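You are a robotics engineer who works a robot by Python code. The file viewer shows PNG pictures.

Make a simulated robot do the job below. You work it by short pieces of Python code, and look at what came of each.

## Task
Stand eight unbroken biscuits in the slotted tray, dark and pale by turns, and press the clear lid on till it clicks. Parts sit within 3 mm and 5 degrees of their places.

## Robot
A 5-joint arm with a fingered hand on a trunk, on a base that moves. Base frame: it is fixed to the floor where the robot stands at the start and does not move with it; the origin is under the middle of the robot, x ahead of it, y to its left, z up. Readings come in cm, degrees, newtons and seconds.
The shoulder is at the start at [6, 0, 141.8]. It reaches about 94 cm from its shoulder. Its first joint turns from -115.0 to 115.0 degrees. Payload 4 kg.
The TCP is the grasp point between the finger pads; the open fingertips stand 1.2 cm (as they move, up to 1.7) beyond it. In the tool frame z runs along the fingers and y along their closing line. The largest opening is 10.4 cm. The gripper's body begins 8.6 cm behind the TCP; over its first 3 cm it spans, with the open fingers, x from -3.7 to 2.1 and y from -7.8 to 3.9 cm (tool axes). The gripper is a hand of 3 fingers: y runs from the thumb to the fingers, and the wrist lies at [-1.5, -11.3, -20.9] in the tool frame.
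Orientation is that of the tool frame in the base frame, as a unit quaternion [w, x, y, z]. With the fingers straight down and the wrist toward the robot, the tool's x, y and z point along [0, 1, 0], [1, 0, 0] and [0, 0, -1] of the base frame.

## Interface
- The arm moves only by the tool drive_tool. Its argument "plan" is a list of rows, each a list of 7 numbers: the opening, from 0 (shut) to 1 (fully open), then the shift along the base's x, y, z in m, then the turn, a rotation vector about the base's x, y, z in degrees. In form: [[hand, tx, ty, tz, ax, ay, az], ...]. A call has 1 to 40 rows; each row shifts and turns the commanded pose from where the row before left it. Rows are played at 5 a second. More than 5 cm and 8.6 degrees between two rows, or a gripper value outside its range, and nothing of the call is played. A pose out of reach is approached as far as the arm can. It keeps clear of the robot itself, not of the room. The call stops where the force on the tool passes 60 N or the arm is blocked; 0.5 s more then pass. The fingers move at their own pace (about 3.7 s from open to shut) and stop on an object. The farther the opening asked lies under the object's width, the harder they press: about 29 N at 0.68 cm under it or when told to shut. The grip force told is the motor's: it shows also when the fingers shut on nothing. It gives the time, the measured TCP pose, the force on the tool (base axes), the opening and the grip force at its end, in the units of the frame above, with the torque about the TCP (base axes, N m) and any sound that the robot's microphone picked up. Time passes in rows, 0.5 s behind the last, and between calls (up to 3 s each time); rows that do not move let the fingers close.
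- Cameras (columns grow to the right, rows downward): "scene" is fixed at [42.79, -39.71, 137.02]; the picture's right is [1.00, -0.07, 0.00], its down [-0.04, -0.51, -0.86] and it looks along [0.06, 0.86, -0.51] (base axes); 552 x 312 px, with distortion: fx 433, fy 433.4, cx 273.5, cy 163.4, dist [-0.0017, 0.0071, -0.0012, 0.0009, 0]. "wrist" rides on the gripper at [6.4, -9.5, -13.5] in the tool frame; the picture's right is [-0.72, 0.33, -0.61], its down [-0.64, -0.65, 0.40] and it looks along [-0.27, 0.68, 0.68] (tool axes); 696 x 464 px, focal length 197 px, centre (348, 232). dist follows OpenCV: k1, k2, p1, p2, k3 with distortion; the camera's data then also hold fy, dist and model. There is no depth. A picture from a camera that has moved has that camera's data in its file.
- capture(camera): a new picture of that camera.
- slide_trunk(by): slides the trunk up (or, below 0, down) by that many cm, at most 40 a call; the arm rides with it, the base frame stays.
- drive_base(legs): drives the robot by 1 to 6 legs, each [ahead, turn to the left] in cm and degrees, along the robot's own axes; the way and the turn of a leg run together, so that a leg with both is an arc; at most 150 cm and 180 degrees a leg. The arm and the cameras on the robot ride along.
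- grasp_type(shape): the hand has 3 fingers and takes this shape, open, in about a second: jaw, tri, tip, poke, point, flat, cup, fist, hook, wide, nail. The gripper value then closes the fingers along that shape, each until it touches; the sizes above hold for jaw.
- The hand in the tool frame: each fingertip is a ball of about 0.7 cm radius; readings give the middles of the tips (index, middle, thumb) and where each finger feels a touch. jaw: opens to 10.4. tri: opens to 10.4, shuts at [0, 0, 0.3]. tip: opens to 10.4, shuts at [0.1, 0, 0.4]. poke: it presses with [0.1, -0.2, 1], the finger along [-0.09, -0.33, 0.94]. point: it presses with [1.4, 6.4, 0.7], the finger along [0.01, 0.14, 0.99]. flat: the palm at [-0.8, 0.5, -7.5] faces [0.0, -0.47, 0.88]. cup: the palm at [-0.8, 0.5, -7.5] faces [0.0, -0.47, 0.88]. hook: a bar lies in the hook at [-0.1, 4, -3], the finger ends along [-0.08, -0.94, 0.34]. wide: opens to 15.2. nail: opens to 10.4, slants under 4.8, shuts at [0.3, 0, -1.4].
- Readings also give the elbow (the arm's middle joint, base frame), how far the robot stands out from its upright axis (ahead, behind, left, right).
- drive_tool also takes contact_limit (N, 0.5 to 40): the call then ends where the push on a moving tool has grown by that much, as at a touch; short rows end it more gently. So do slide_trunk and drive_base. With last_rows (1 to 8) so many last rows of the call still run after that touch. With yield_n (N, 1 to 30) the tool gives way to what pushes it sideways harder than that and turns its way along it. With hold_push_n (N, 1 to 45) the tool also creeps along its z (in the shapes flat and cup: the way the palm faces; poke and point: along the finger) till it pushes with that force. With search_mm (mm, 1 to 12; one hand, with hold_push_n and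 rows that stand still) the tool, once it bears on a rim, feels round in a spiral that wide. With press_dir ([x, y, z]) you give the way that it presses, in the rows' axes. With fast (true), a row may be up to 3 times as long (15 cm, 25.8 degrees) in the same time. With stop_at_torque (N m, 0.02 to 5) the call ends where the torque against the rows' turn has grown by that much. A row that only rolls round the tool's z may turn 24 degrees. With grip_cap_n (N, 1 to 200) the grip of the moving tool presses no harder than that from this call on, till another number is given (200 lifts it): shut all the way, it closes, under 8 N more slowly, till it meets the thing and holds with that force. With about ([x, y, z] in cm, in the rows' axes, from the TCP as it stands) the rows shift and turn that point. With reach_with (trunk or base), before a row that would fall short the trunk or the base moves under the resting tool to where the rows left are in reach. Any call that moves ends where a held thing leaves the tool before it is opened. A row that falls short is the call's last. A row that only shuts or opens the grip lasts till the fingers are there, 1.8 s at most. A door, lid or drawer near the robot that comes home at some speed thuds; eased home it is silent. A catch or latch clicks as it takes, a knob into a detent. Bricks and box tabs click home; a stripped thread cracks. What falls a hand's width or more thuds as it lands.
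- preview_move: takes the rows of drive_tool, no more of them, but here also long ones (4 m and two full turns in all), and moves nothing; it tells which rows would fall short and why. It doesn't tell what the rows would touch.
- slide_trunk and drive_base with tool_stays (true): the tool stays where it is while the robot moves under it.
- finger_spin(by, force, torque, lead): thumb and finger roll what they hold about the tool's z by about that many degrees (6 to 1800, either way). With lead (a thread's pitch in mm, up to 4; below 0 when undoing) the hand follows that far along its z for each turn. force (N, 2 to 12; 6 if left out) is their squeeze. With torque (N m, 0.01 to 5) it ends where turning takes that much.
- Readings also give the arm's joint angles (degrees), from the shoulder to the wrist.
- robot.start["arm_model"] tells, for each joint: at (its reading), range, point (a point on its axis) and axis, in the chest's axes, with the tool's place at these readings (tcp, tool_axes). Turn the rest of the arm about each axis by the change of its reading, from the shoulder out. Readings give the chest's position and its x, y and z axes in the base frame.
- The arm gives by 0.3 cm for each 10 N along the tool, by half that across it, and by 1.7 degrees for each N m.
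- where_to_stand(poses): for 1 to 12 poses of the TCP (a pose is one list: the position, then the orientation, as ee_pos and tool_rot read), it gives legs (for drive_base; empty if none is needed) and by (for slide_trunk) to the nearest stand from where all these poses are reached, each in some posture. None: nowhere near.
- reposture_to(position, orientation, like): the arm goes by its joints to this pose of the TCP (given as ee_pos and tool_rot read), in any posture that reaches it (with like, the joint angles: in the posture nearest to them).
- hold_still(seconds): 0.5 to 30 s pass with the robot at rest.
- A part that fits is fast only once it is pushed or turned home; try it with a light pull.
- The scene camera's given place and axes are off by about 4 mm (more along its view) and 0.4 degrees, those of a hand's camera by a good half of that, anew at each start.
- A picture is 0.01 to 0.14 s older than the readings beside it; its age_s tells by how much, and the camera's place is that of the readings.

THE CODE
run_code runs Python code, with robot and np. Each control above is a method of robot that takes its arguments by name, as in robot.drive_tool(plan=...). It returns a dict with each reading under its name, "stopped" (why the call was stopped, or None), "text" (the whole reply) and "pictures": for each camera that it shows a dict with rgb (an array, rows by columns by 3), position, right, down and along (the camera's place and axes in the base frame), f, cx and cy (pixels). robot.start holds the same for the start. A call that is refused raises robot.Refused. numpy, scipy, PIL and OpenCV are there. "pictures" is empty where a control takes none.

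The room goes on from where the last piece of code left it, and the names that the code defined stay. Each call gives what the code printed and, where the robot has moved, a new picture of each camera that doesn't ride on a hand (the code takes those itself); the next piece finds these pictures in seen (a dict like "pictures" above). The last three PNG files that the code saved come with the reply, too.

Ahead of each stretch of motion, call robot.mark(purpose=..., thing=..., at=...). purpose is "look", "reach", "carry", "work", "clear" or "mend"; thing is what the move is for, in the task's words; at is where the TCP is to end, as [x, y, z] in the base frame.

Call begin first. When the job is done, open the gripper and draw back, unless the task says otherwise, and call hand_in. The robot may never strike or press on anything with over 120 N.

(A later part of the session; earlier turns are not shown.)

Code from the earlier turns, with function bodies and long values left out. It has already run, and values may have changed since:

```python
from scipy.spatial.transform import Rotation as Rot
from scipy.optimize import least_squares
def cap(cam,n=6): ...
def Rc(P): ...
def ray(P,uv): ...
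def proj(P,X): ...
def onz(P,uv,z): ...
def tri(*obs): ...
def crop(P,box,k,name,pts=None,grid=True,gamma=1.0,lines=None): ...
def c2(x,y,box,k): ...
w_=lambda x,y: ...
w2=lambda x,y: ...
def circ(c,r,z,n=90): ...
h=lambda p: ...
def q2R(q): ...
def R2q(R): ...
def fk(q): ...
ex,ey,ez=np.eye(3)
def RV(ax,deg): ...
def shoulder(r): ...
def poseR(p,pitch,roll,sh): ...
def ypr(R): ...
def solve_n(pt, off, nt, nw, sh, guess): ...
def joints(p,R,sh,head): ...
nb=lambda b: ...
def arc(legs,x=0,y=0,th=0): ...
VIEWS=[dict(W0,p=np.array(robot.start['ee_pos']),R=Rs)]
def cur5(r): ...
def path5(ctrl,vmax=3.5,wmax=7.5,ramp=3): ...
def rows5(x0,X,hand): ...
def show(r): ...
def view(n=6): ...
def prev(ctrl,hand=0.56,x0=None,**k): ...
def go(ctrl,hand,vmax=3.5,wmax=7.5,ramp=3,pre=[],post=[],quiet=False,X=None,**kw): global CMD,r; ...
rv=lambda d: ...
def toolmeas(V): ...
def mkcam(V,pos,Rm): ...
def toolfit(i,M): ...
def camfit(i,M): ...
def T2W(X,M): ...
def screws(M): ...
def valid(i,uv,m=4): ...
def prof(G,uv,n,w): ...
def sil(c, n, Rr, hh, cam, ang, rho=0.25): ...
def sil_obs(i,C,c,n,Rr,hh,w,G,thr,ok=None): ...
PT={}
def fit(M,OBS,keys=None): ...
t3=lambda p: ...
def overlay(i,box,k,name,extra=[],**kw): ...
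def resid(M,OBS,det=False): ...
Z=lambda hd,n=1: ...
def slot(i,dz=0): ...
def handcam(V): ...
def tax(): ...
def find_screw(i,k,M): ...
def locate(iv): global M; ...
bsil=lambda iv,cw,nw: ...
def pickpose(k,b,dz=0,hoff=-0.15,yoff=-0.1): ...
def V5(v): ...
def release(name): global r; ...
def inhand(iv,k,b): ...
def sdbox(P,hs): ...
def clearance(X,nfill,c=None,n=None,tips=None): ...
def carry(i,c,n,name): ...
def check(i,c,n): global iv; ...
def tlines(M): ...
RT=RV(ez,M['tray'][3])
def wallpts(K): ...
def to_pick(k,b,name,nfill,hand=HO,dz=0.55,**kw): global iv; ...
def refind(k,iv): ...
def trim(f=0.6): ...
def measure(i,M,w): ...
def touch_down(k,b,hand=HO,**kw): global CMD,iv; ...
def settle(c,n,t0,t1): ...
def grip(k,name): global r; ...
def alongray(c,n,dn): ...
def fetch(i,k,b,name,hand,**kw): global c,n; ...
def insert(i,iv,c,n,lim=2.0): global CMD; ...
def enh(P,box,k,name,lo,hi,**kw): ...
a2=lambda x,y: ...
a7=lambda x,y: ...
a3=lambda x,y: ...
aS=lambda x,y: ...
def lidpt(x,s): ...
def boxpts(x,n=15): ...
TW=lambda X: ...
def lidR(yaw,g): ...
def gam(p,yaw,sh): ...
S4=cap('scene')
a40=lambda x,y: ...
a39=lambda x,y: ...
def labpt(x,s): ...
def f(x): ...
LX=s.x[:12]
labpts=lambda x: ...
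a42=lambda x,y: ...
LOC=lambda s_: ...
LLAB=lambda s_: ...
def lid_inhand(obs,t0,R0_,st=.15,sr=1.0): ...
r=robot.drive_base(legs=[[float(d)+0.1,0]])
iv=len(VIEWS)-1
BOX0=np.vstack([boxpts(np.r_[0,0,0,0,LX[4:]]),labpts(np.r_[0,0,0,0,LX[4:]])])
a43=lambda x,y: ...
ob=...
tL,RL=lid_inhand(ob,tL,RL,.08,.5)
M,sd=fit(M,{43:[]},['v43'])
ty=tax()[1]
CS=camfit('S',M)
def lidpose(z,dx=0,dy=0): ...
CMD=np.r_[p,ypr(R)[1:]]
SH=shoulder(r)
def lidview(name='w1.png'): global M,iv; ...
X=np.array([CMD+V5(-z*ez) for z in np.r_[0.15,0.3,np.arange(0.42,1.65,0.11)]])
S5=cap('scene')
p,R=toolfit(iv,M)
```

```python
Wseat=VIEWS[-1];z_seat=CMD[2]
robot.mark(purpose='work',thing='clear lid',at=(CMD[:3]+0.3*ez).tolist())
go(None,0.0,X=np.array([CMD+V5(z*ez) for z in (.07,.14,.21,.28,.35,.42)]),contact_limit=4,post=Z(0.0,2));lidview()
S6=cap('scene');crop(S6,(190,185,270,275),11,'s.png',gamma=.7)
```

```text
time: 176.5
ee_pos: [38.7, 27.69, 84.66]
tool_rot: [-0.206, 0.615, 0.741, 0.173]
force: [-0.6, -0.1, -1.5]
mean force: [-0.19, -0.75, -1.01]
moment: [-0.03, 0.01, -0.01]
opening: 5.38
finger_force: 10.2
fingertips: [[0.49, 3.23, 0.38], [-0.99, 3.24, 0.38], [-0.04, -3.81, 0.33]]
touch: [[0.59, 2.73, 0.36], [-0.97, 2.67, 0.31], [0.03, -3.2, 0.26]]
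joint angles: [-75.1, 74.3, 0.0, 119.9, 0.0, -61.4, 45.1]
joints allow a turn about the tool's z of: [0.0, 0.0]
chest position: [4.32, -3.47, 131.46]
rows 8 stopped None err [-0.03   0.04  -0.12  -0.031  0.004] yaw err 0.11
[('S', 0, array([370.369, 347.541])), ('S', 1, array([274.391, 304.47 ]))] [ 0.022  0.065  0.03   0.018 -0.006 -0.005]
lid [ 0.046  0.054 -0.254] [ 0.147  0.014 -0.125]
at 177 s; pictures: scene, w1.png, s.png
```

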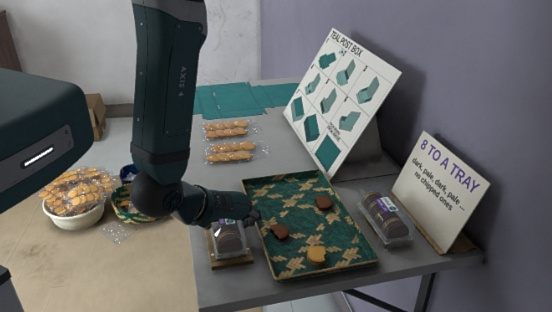

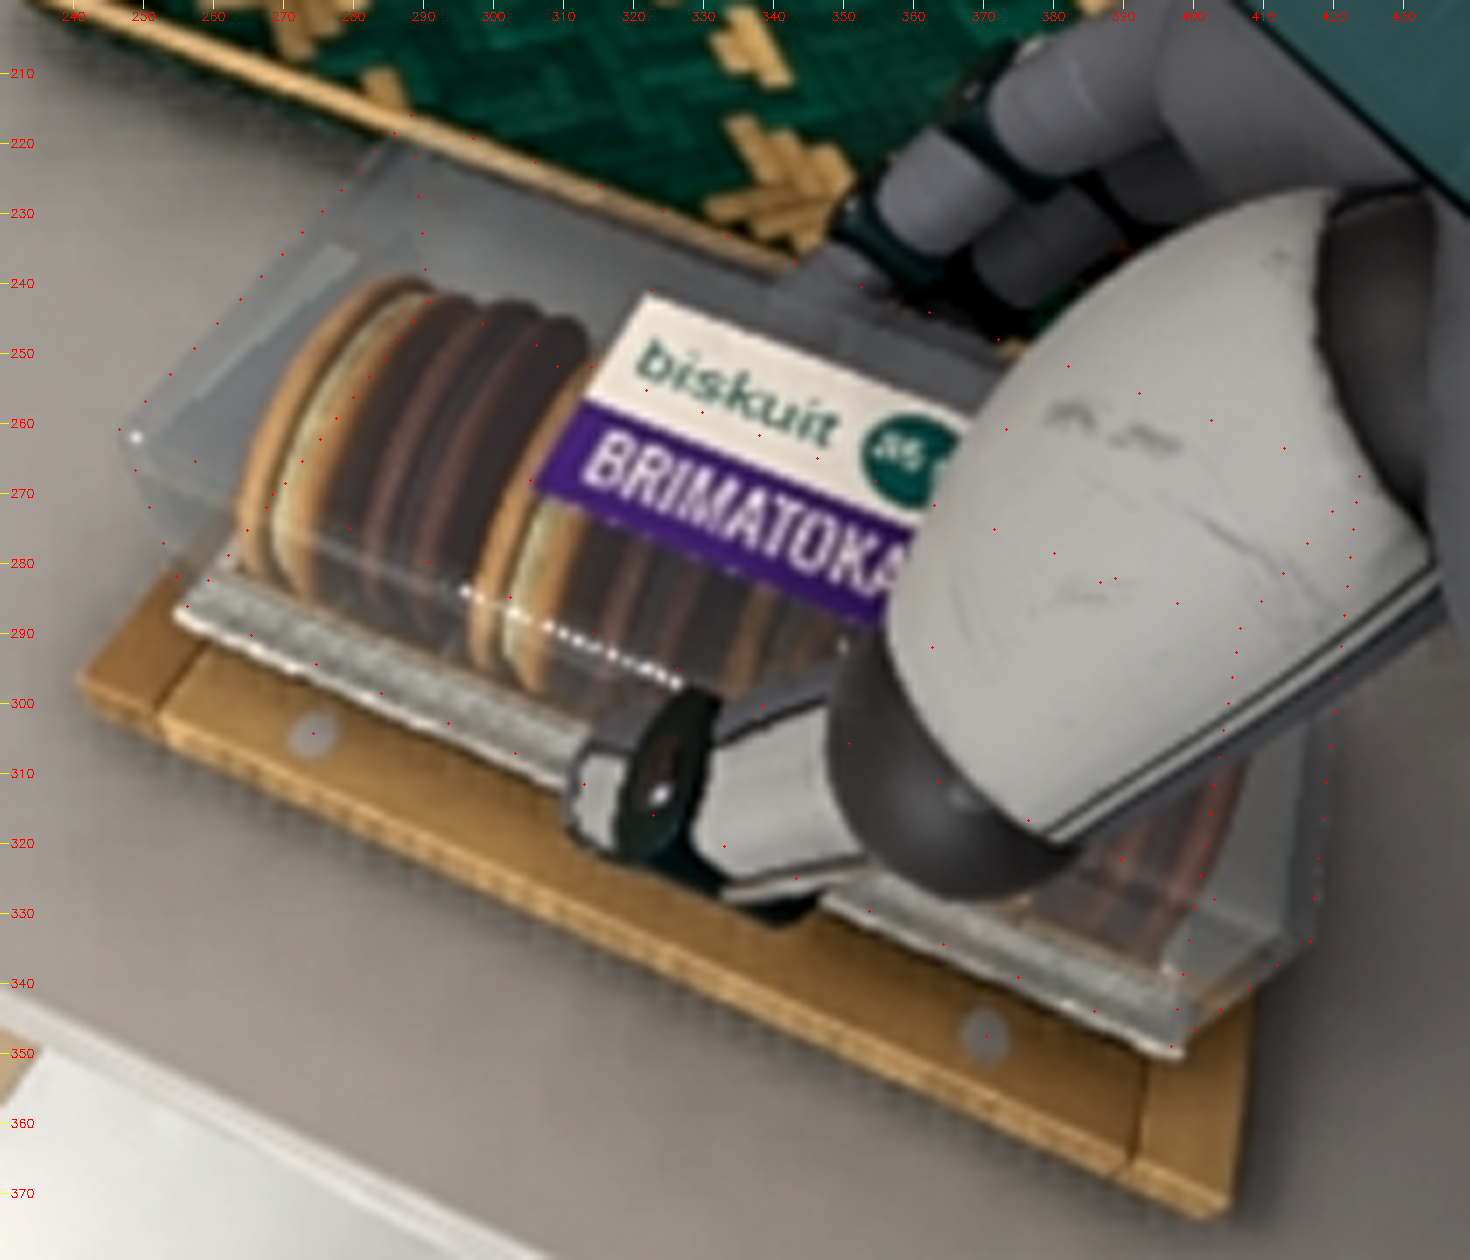

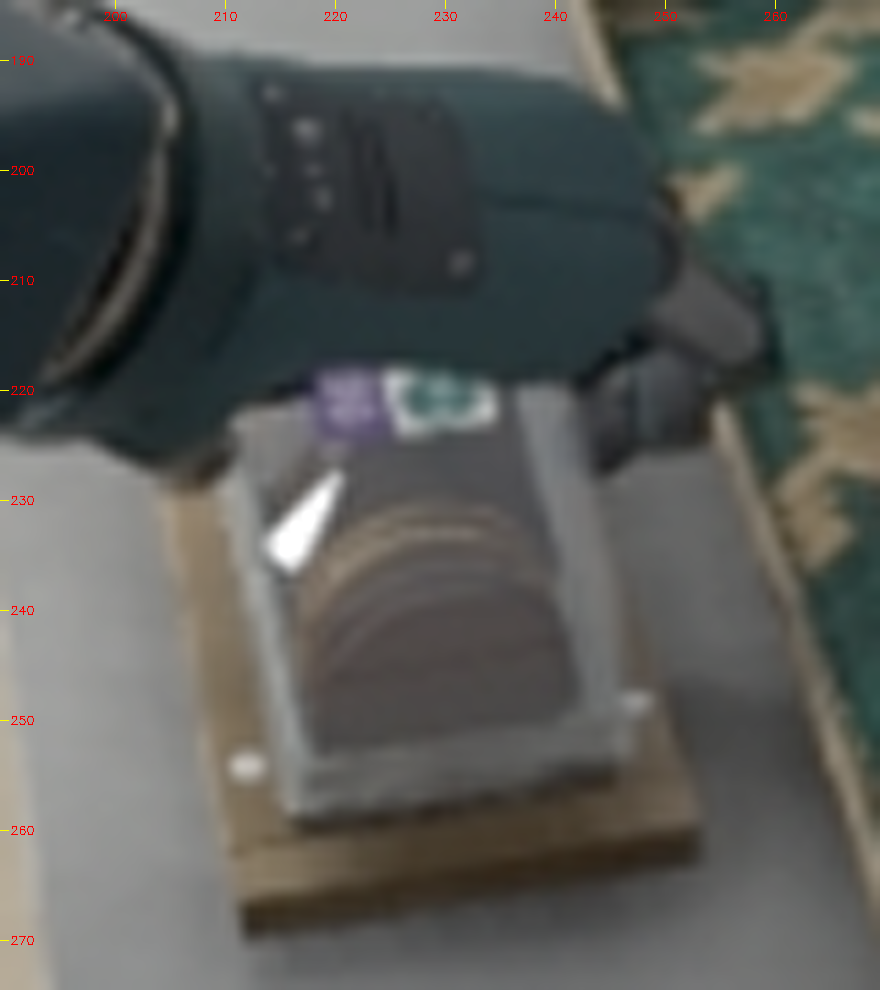

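```python
robot.mark(purpose='work',thing='clear lid',at=(CMD[:3]-0.42*ez).tolist())
go(None,0.0,X=np.array([CMD-V5(z*ez) for z in (.1,.2,.3,.38,.46,.53)]),contact_limit=5)
robot.mark(purpose='clear',thing='clear lid',at=[33.0,24.0,98.0])
r=robot.drive_tool(plan=Z(0.85,1));show(r);assert r['opening']>8
go([CMD+V5(6*ez),np.r_[35.0,27.0,98.0,CMD[3:]]],1.0,vmax=2.2,ramp=4)
W=view();iv=len(VIEWS)-1;C=camfit(iv,M)
LS=np.r_[M['tray'][:2],M['tray'][3],M['tray'][2]-0.55,LX[4:]]
u=proj(C,M['tray'][:3]).astype(int);print(u)
crop(W,(u[0]-80,u[1]-65,u[0]+80,u[1]+65),8,'w.png',pts=proj(C,np.vstack([boxpts(LS),labpts(LS),screws(M)])),gamma=.8)
S7=cap('scene');crop(S7,(185,155,425,295),6,'s.png',gamma=.8)
```

```text
time: 178.4
ee_pos: [38.5, 27.55, 84.38]
tool_rot: [-0.206, 0.615, 0.741, 0.174]
force: [-0.4, -0.9, 1.8]
moment: [-0.04, -0.01, 0.01]
opening: 5.38
finger_force: 10.1
fingertips: [[0.49, 3.23, 0.38], [-0.99, 3.24, 0.38], [0.09, -3.79, 0.26]]
touch: [[0.49, 2.64, 0.42], [-0.98, 2.77, 0.37], [0.08, -3.2, 0.29]]
joint angles: [-75.1, 74.8, 0.0, 119.6, 0.0, -61.6, 45.1]
joints allow a turn about the tool's z of: [0.0, 0.0]
chest position: [4.31, -3.48, 131.46]
stopped in row 6: the force on the tool changed by as much as was asked; the commanded pose now lies on the row's line, as far along as the tool got
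rows 6 stopped stopped in row 6: the force on the tool changed by as much as was asked; the commanded pose now lies on the row's line, as far along as the tool got err [-0.23  -0.1    0.13  -0.141  0.018] yaw err 0.09
time: 179.5
ee_pos: [38.59, 27.58, 84.37]
tool_rot: [-0.206, 0.615, 0.741, 0.174]
force: [-0.9, -0.1, -0.2]
mean force: [0.24, -0.27, 0.61]
moment: [0.03, -0.04, 0.01]
opening: 9.13
finger_force: 0.0
fingertips: [[0.61, 5.17, 0.39], [-0.96, 5.16, 0.39], [0.08, -5.29, 0.28]]
joint angles: [-75.1, 74.9, 0.0, 119.5, 0.0, -61.6, 45.1]
joints allow a turn about the tool's z of: [0.0, 0.0]
chest position: [4.32, -3.46, 131.46]
time: 181.9
ee_pos: [35.17, 26.92, 98.05]
tool_rot: [-0.209, 0.597, 0.756, 0.168]
force: [0.4, -0.1, -0.2]
moment: [-0.03, -0.01, -0.01]
opening: 9.78
finger_force: 0.0
fingertips: [[0.61, 5.8, 0.34], [-1.12, 5.89, 0.37], [0.03, -5.9, 0.19]]
joint angles: [-77.8, 49.4, 0.0, 140.2, 0.0, -56.7, 44.9]
joints allow a turn about the tool's z of: [0.0, 0.0]
chest position: [4.31, -3.47, 131.46]
rows 10 stopped None err [ 0.17  -0.08   0.05   0.1   -0.197] yaw err -0.23
[336 308]
at 183 s; pictures: scene, w.png, s.png
```

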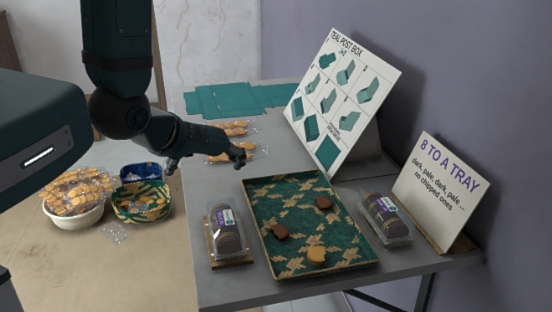

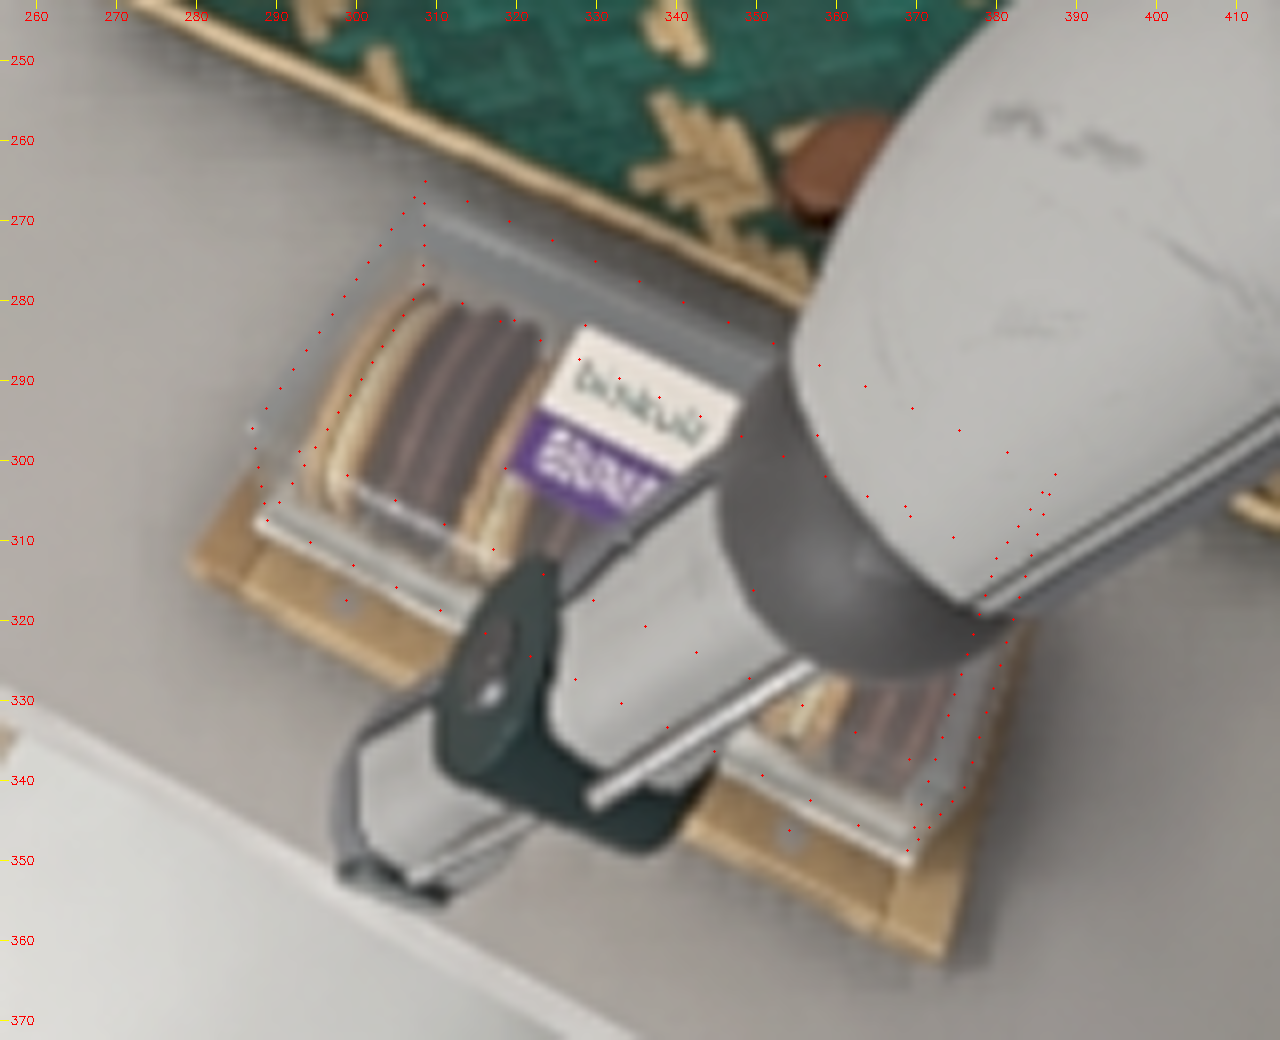

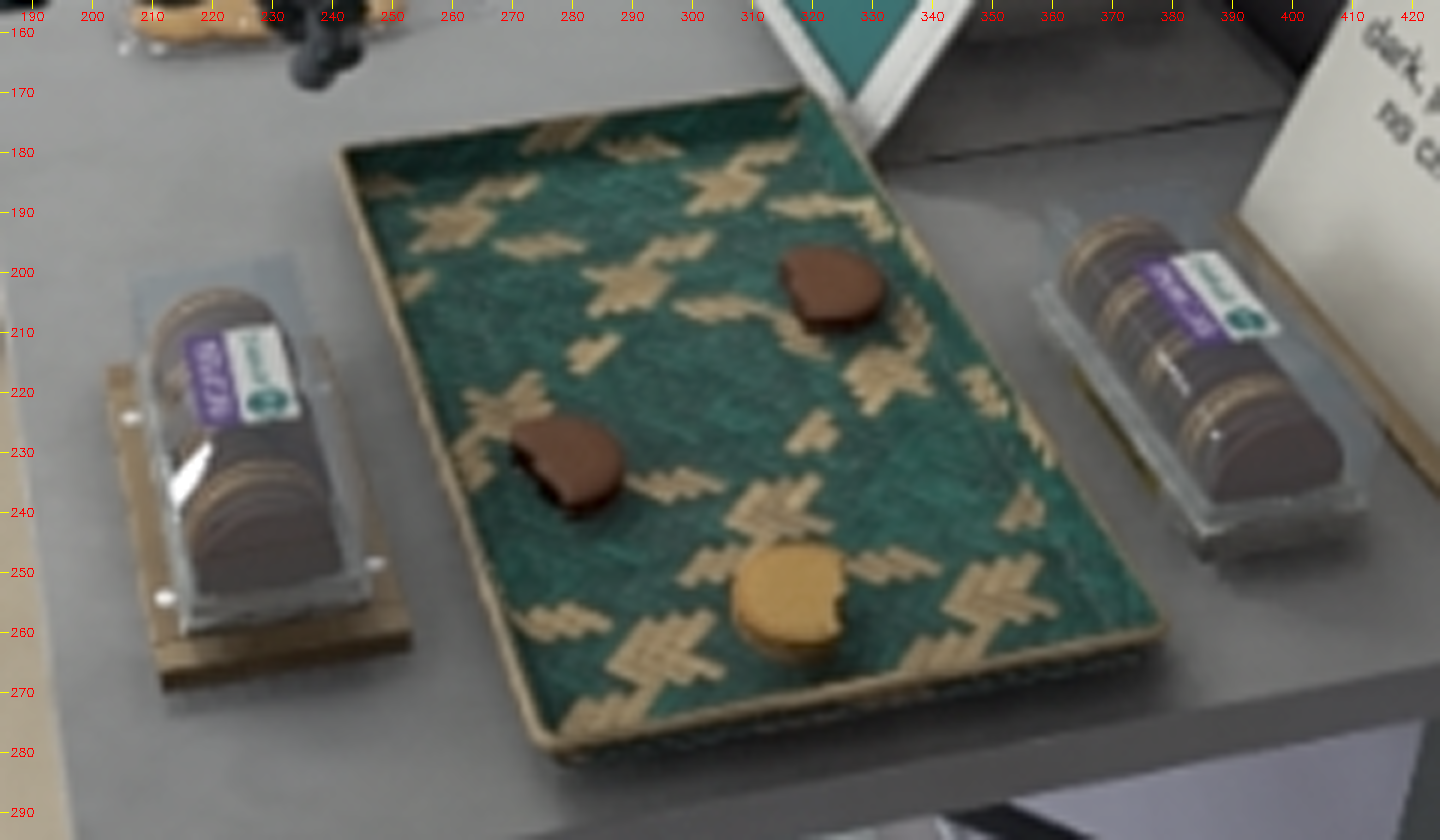

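Request:
hand_in()

```text
Handed in.
```

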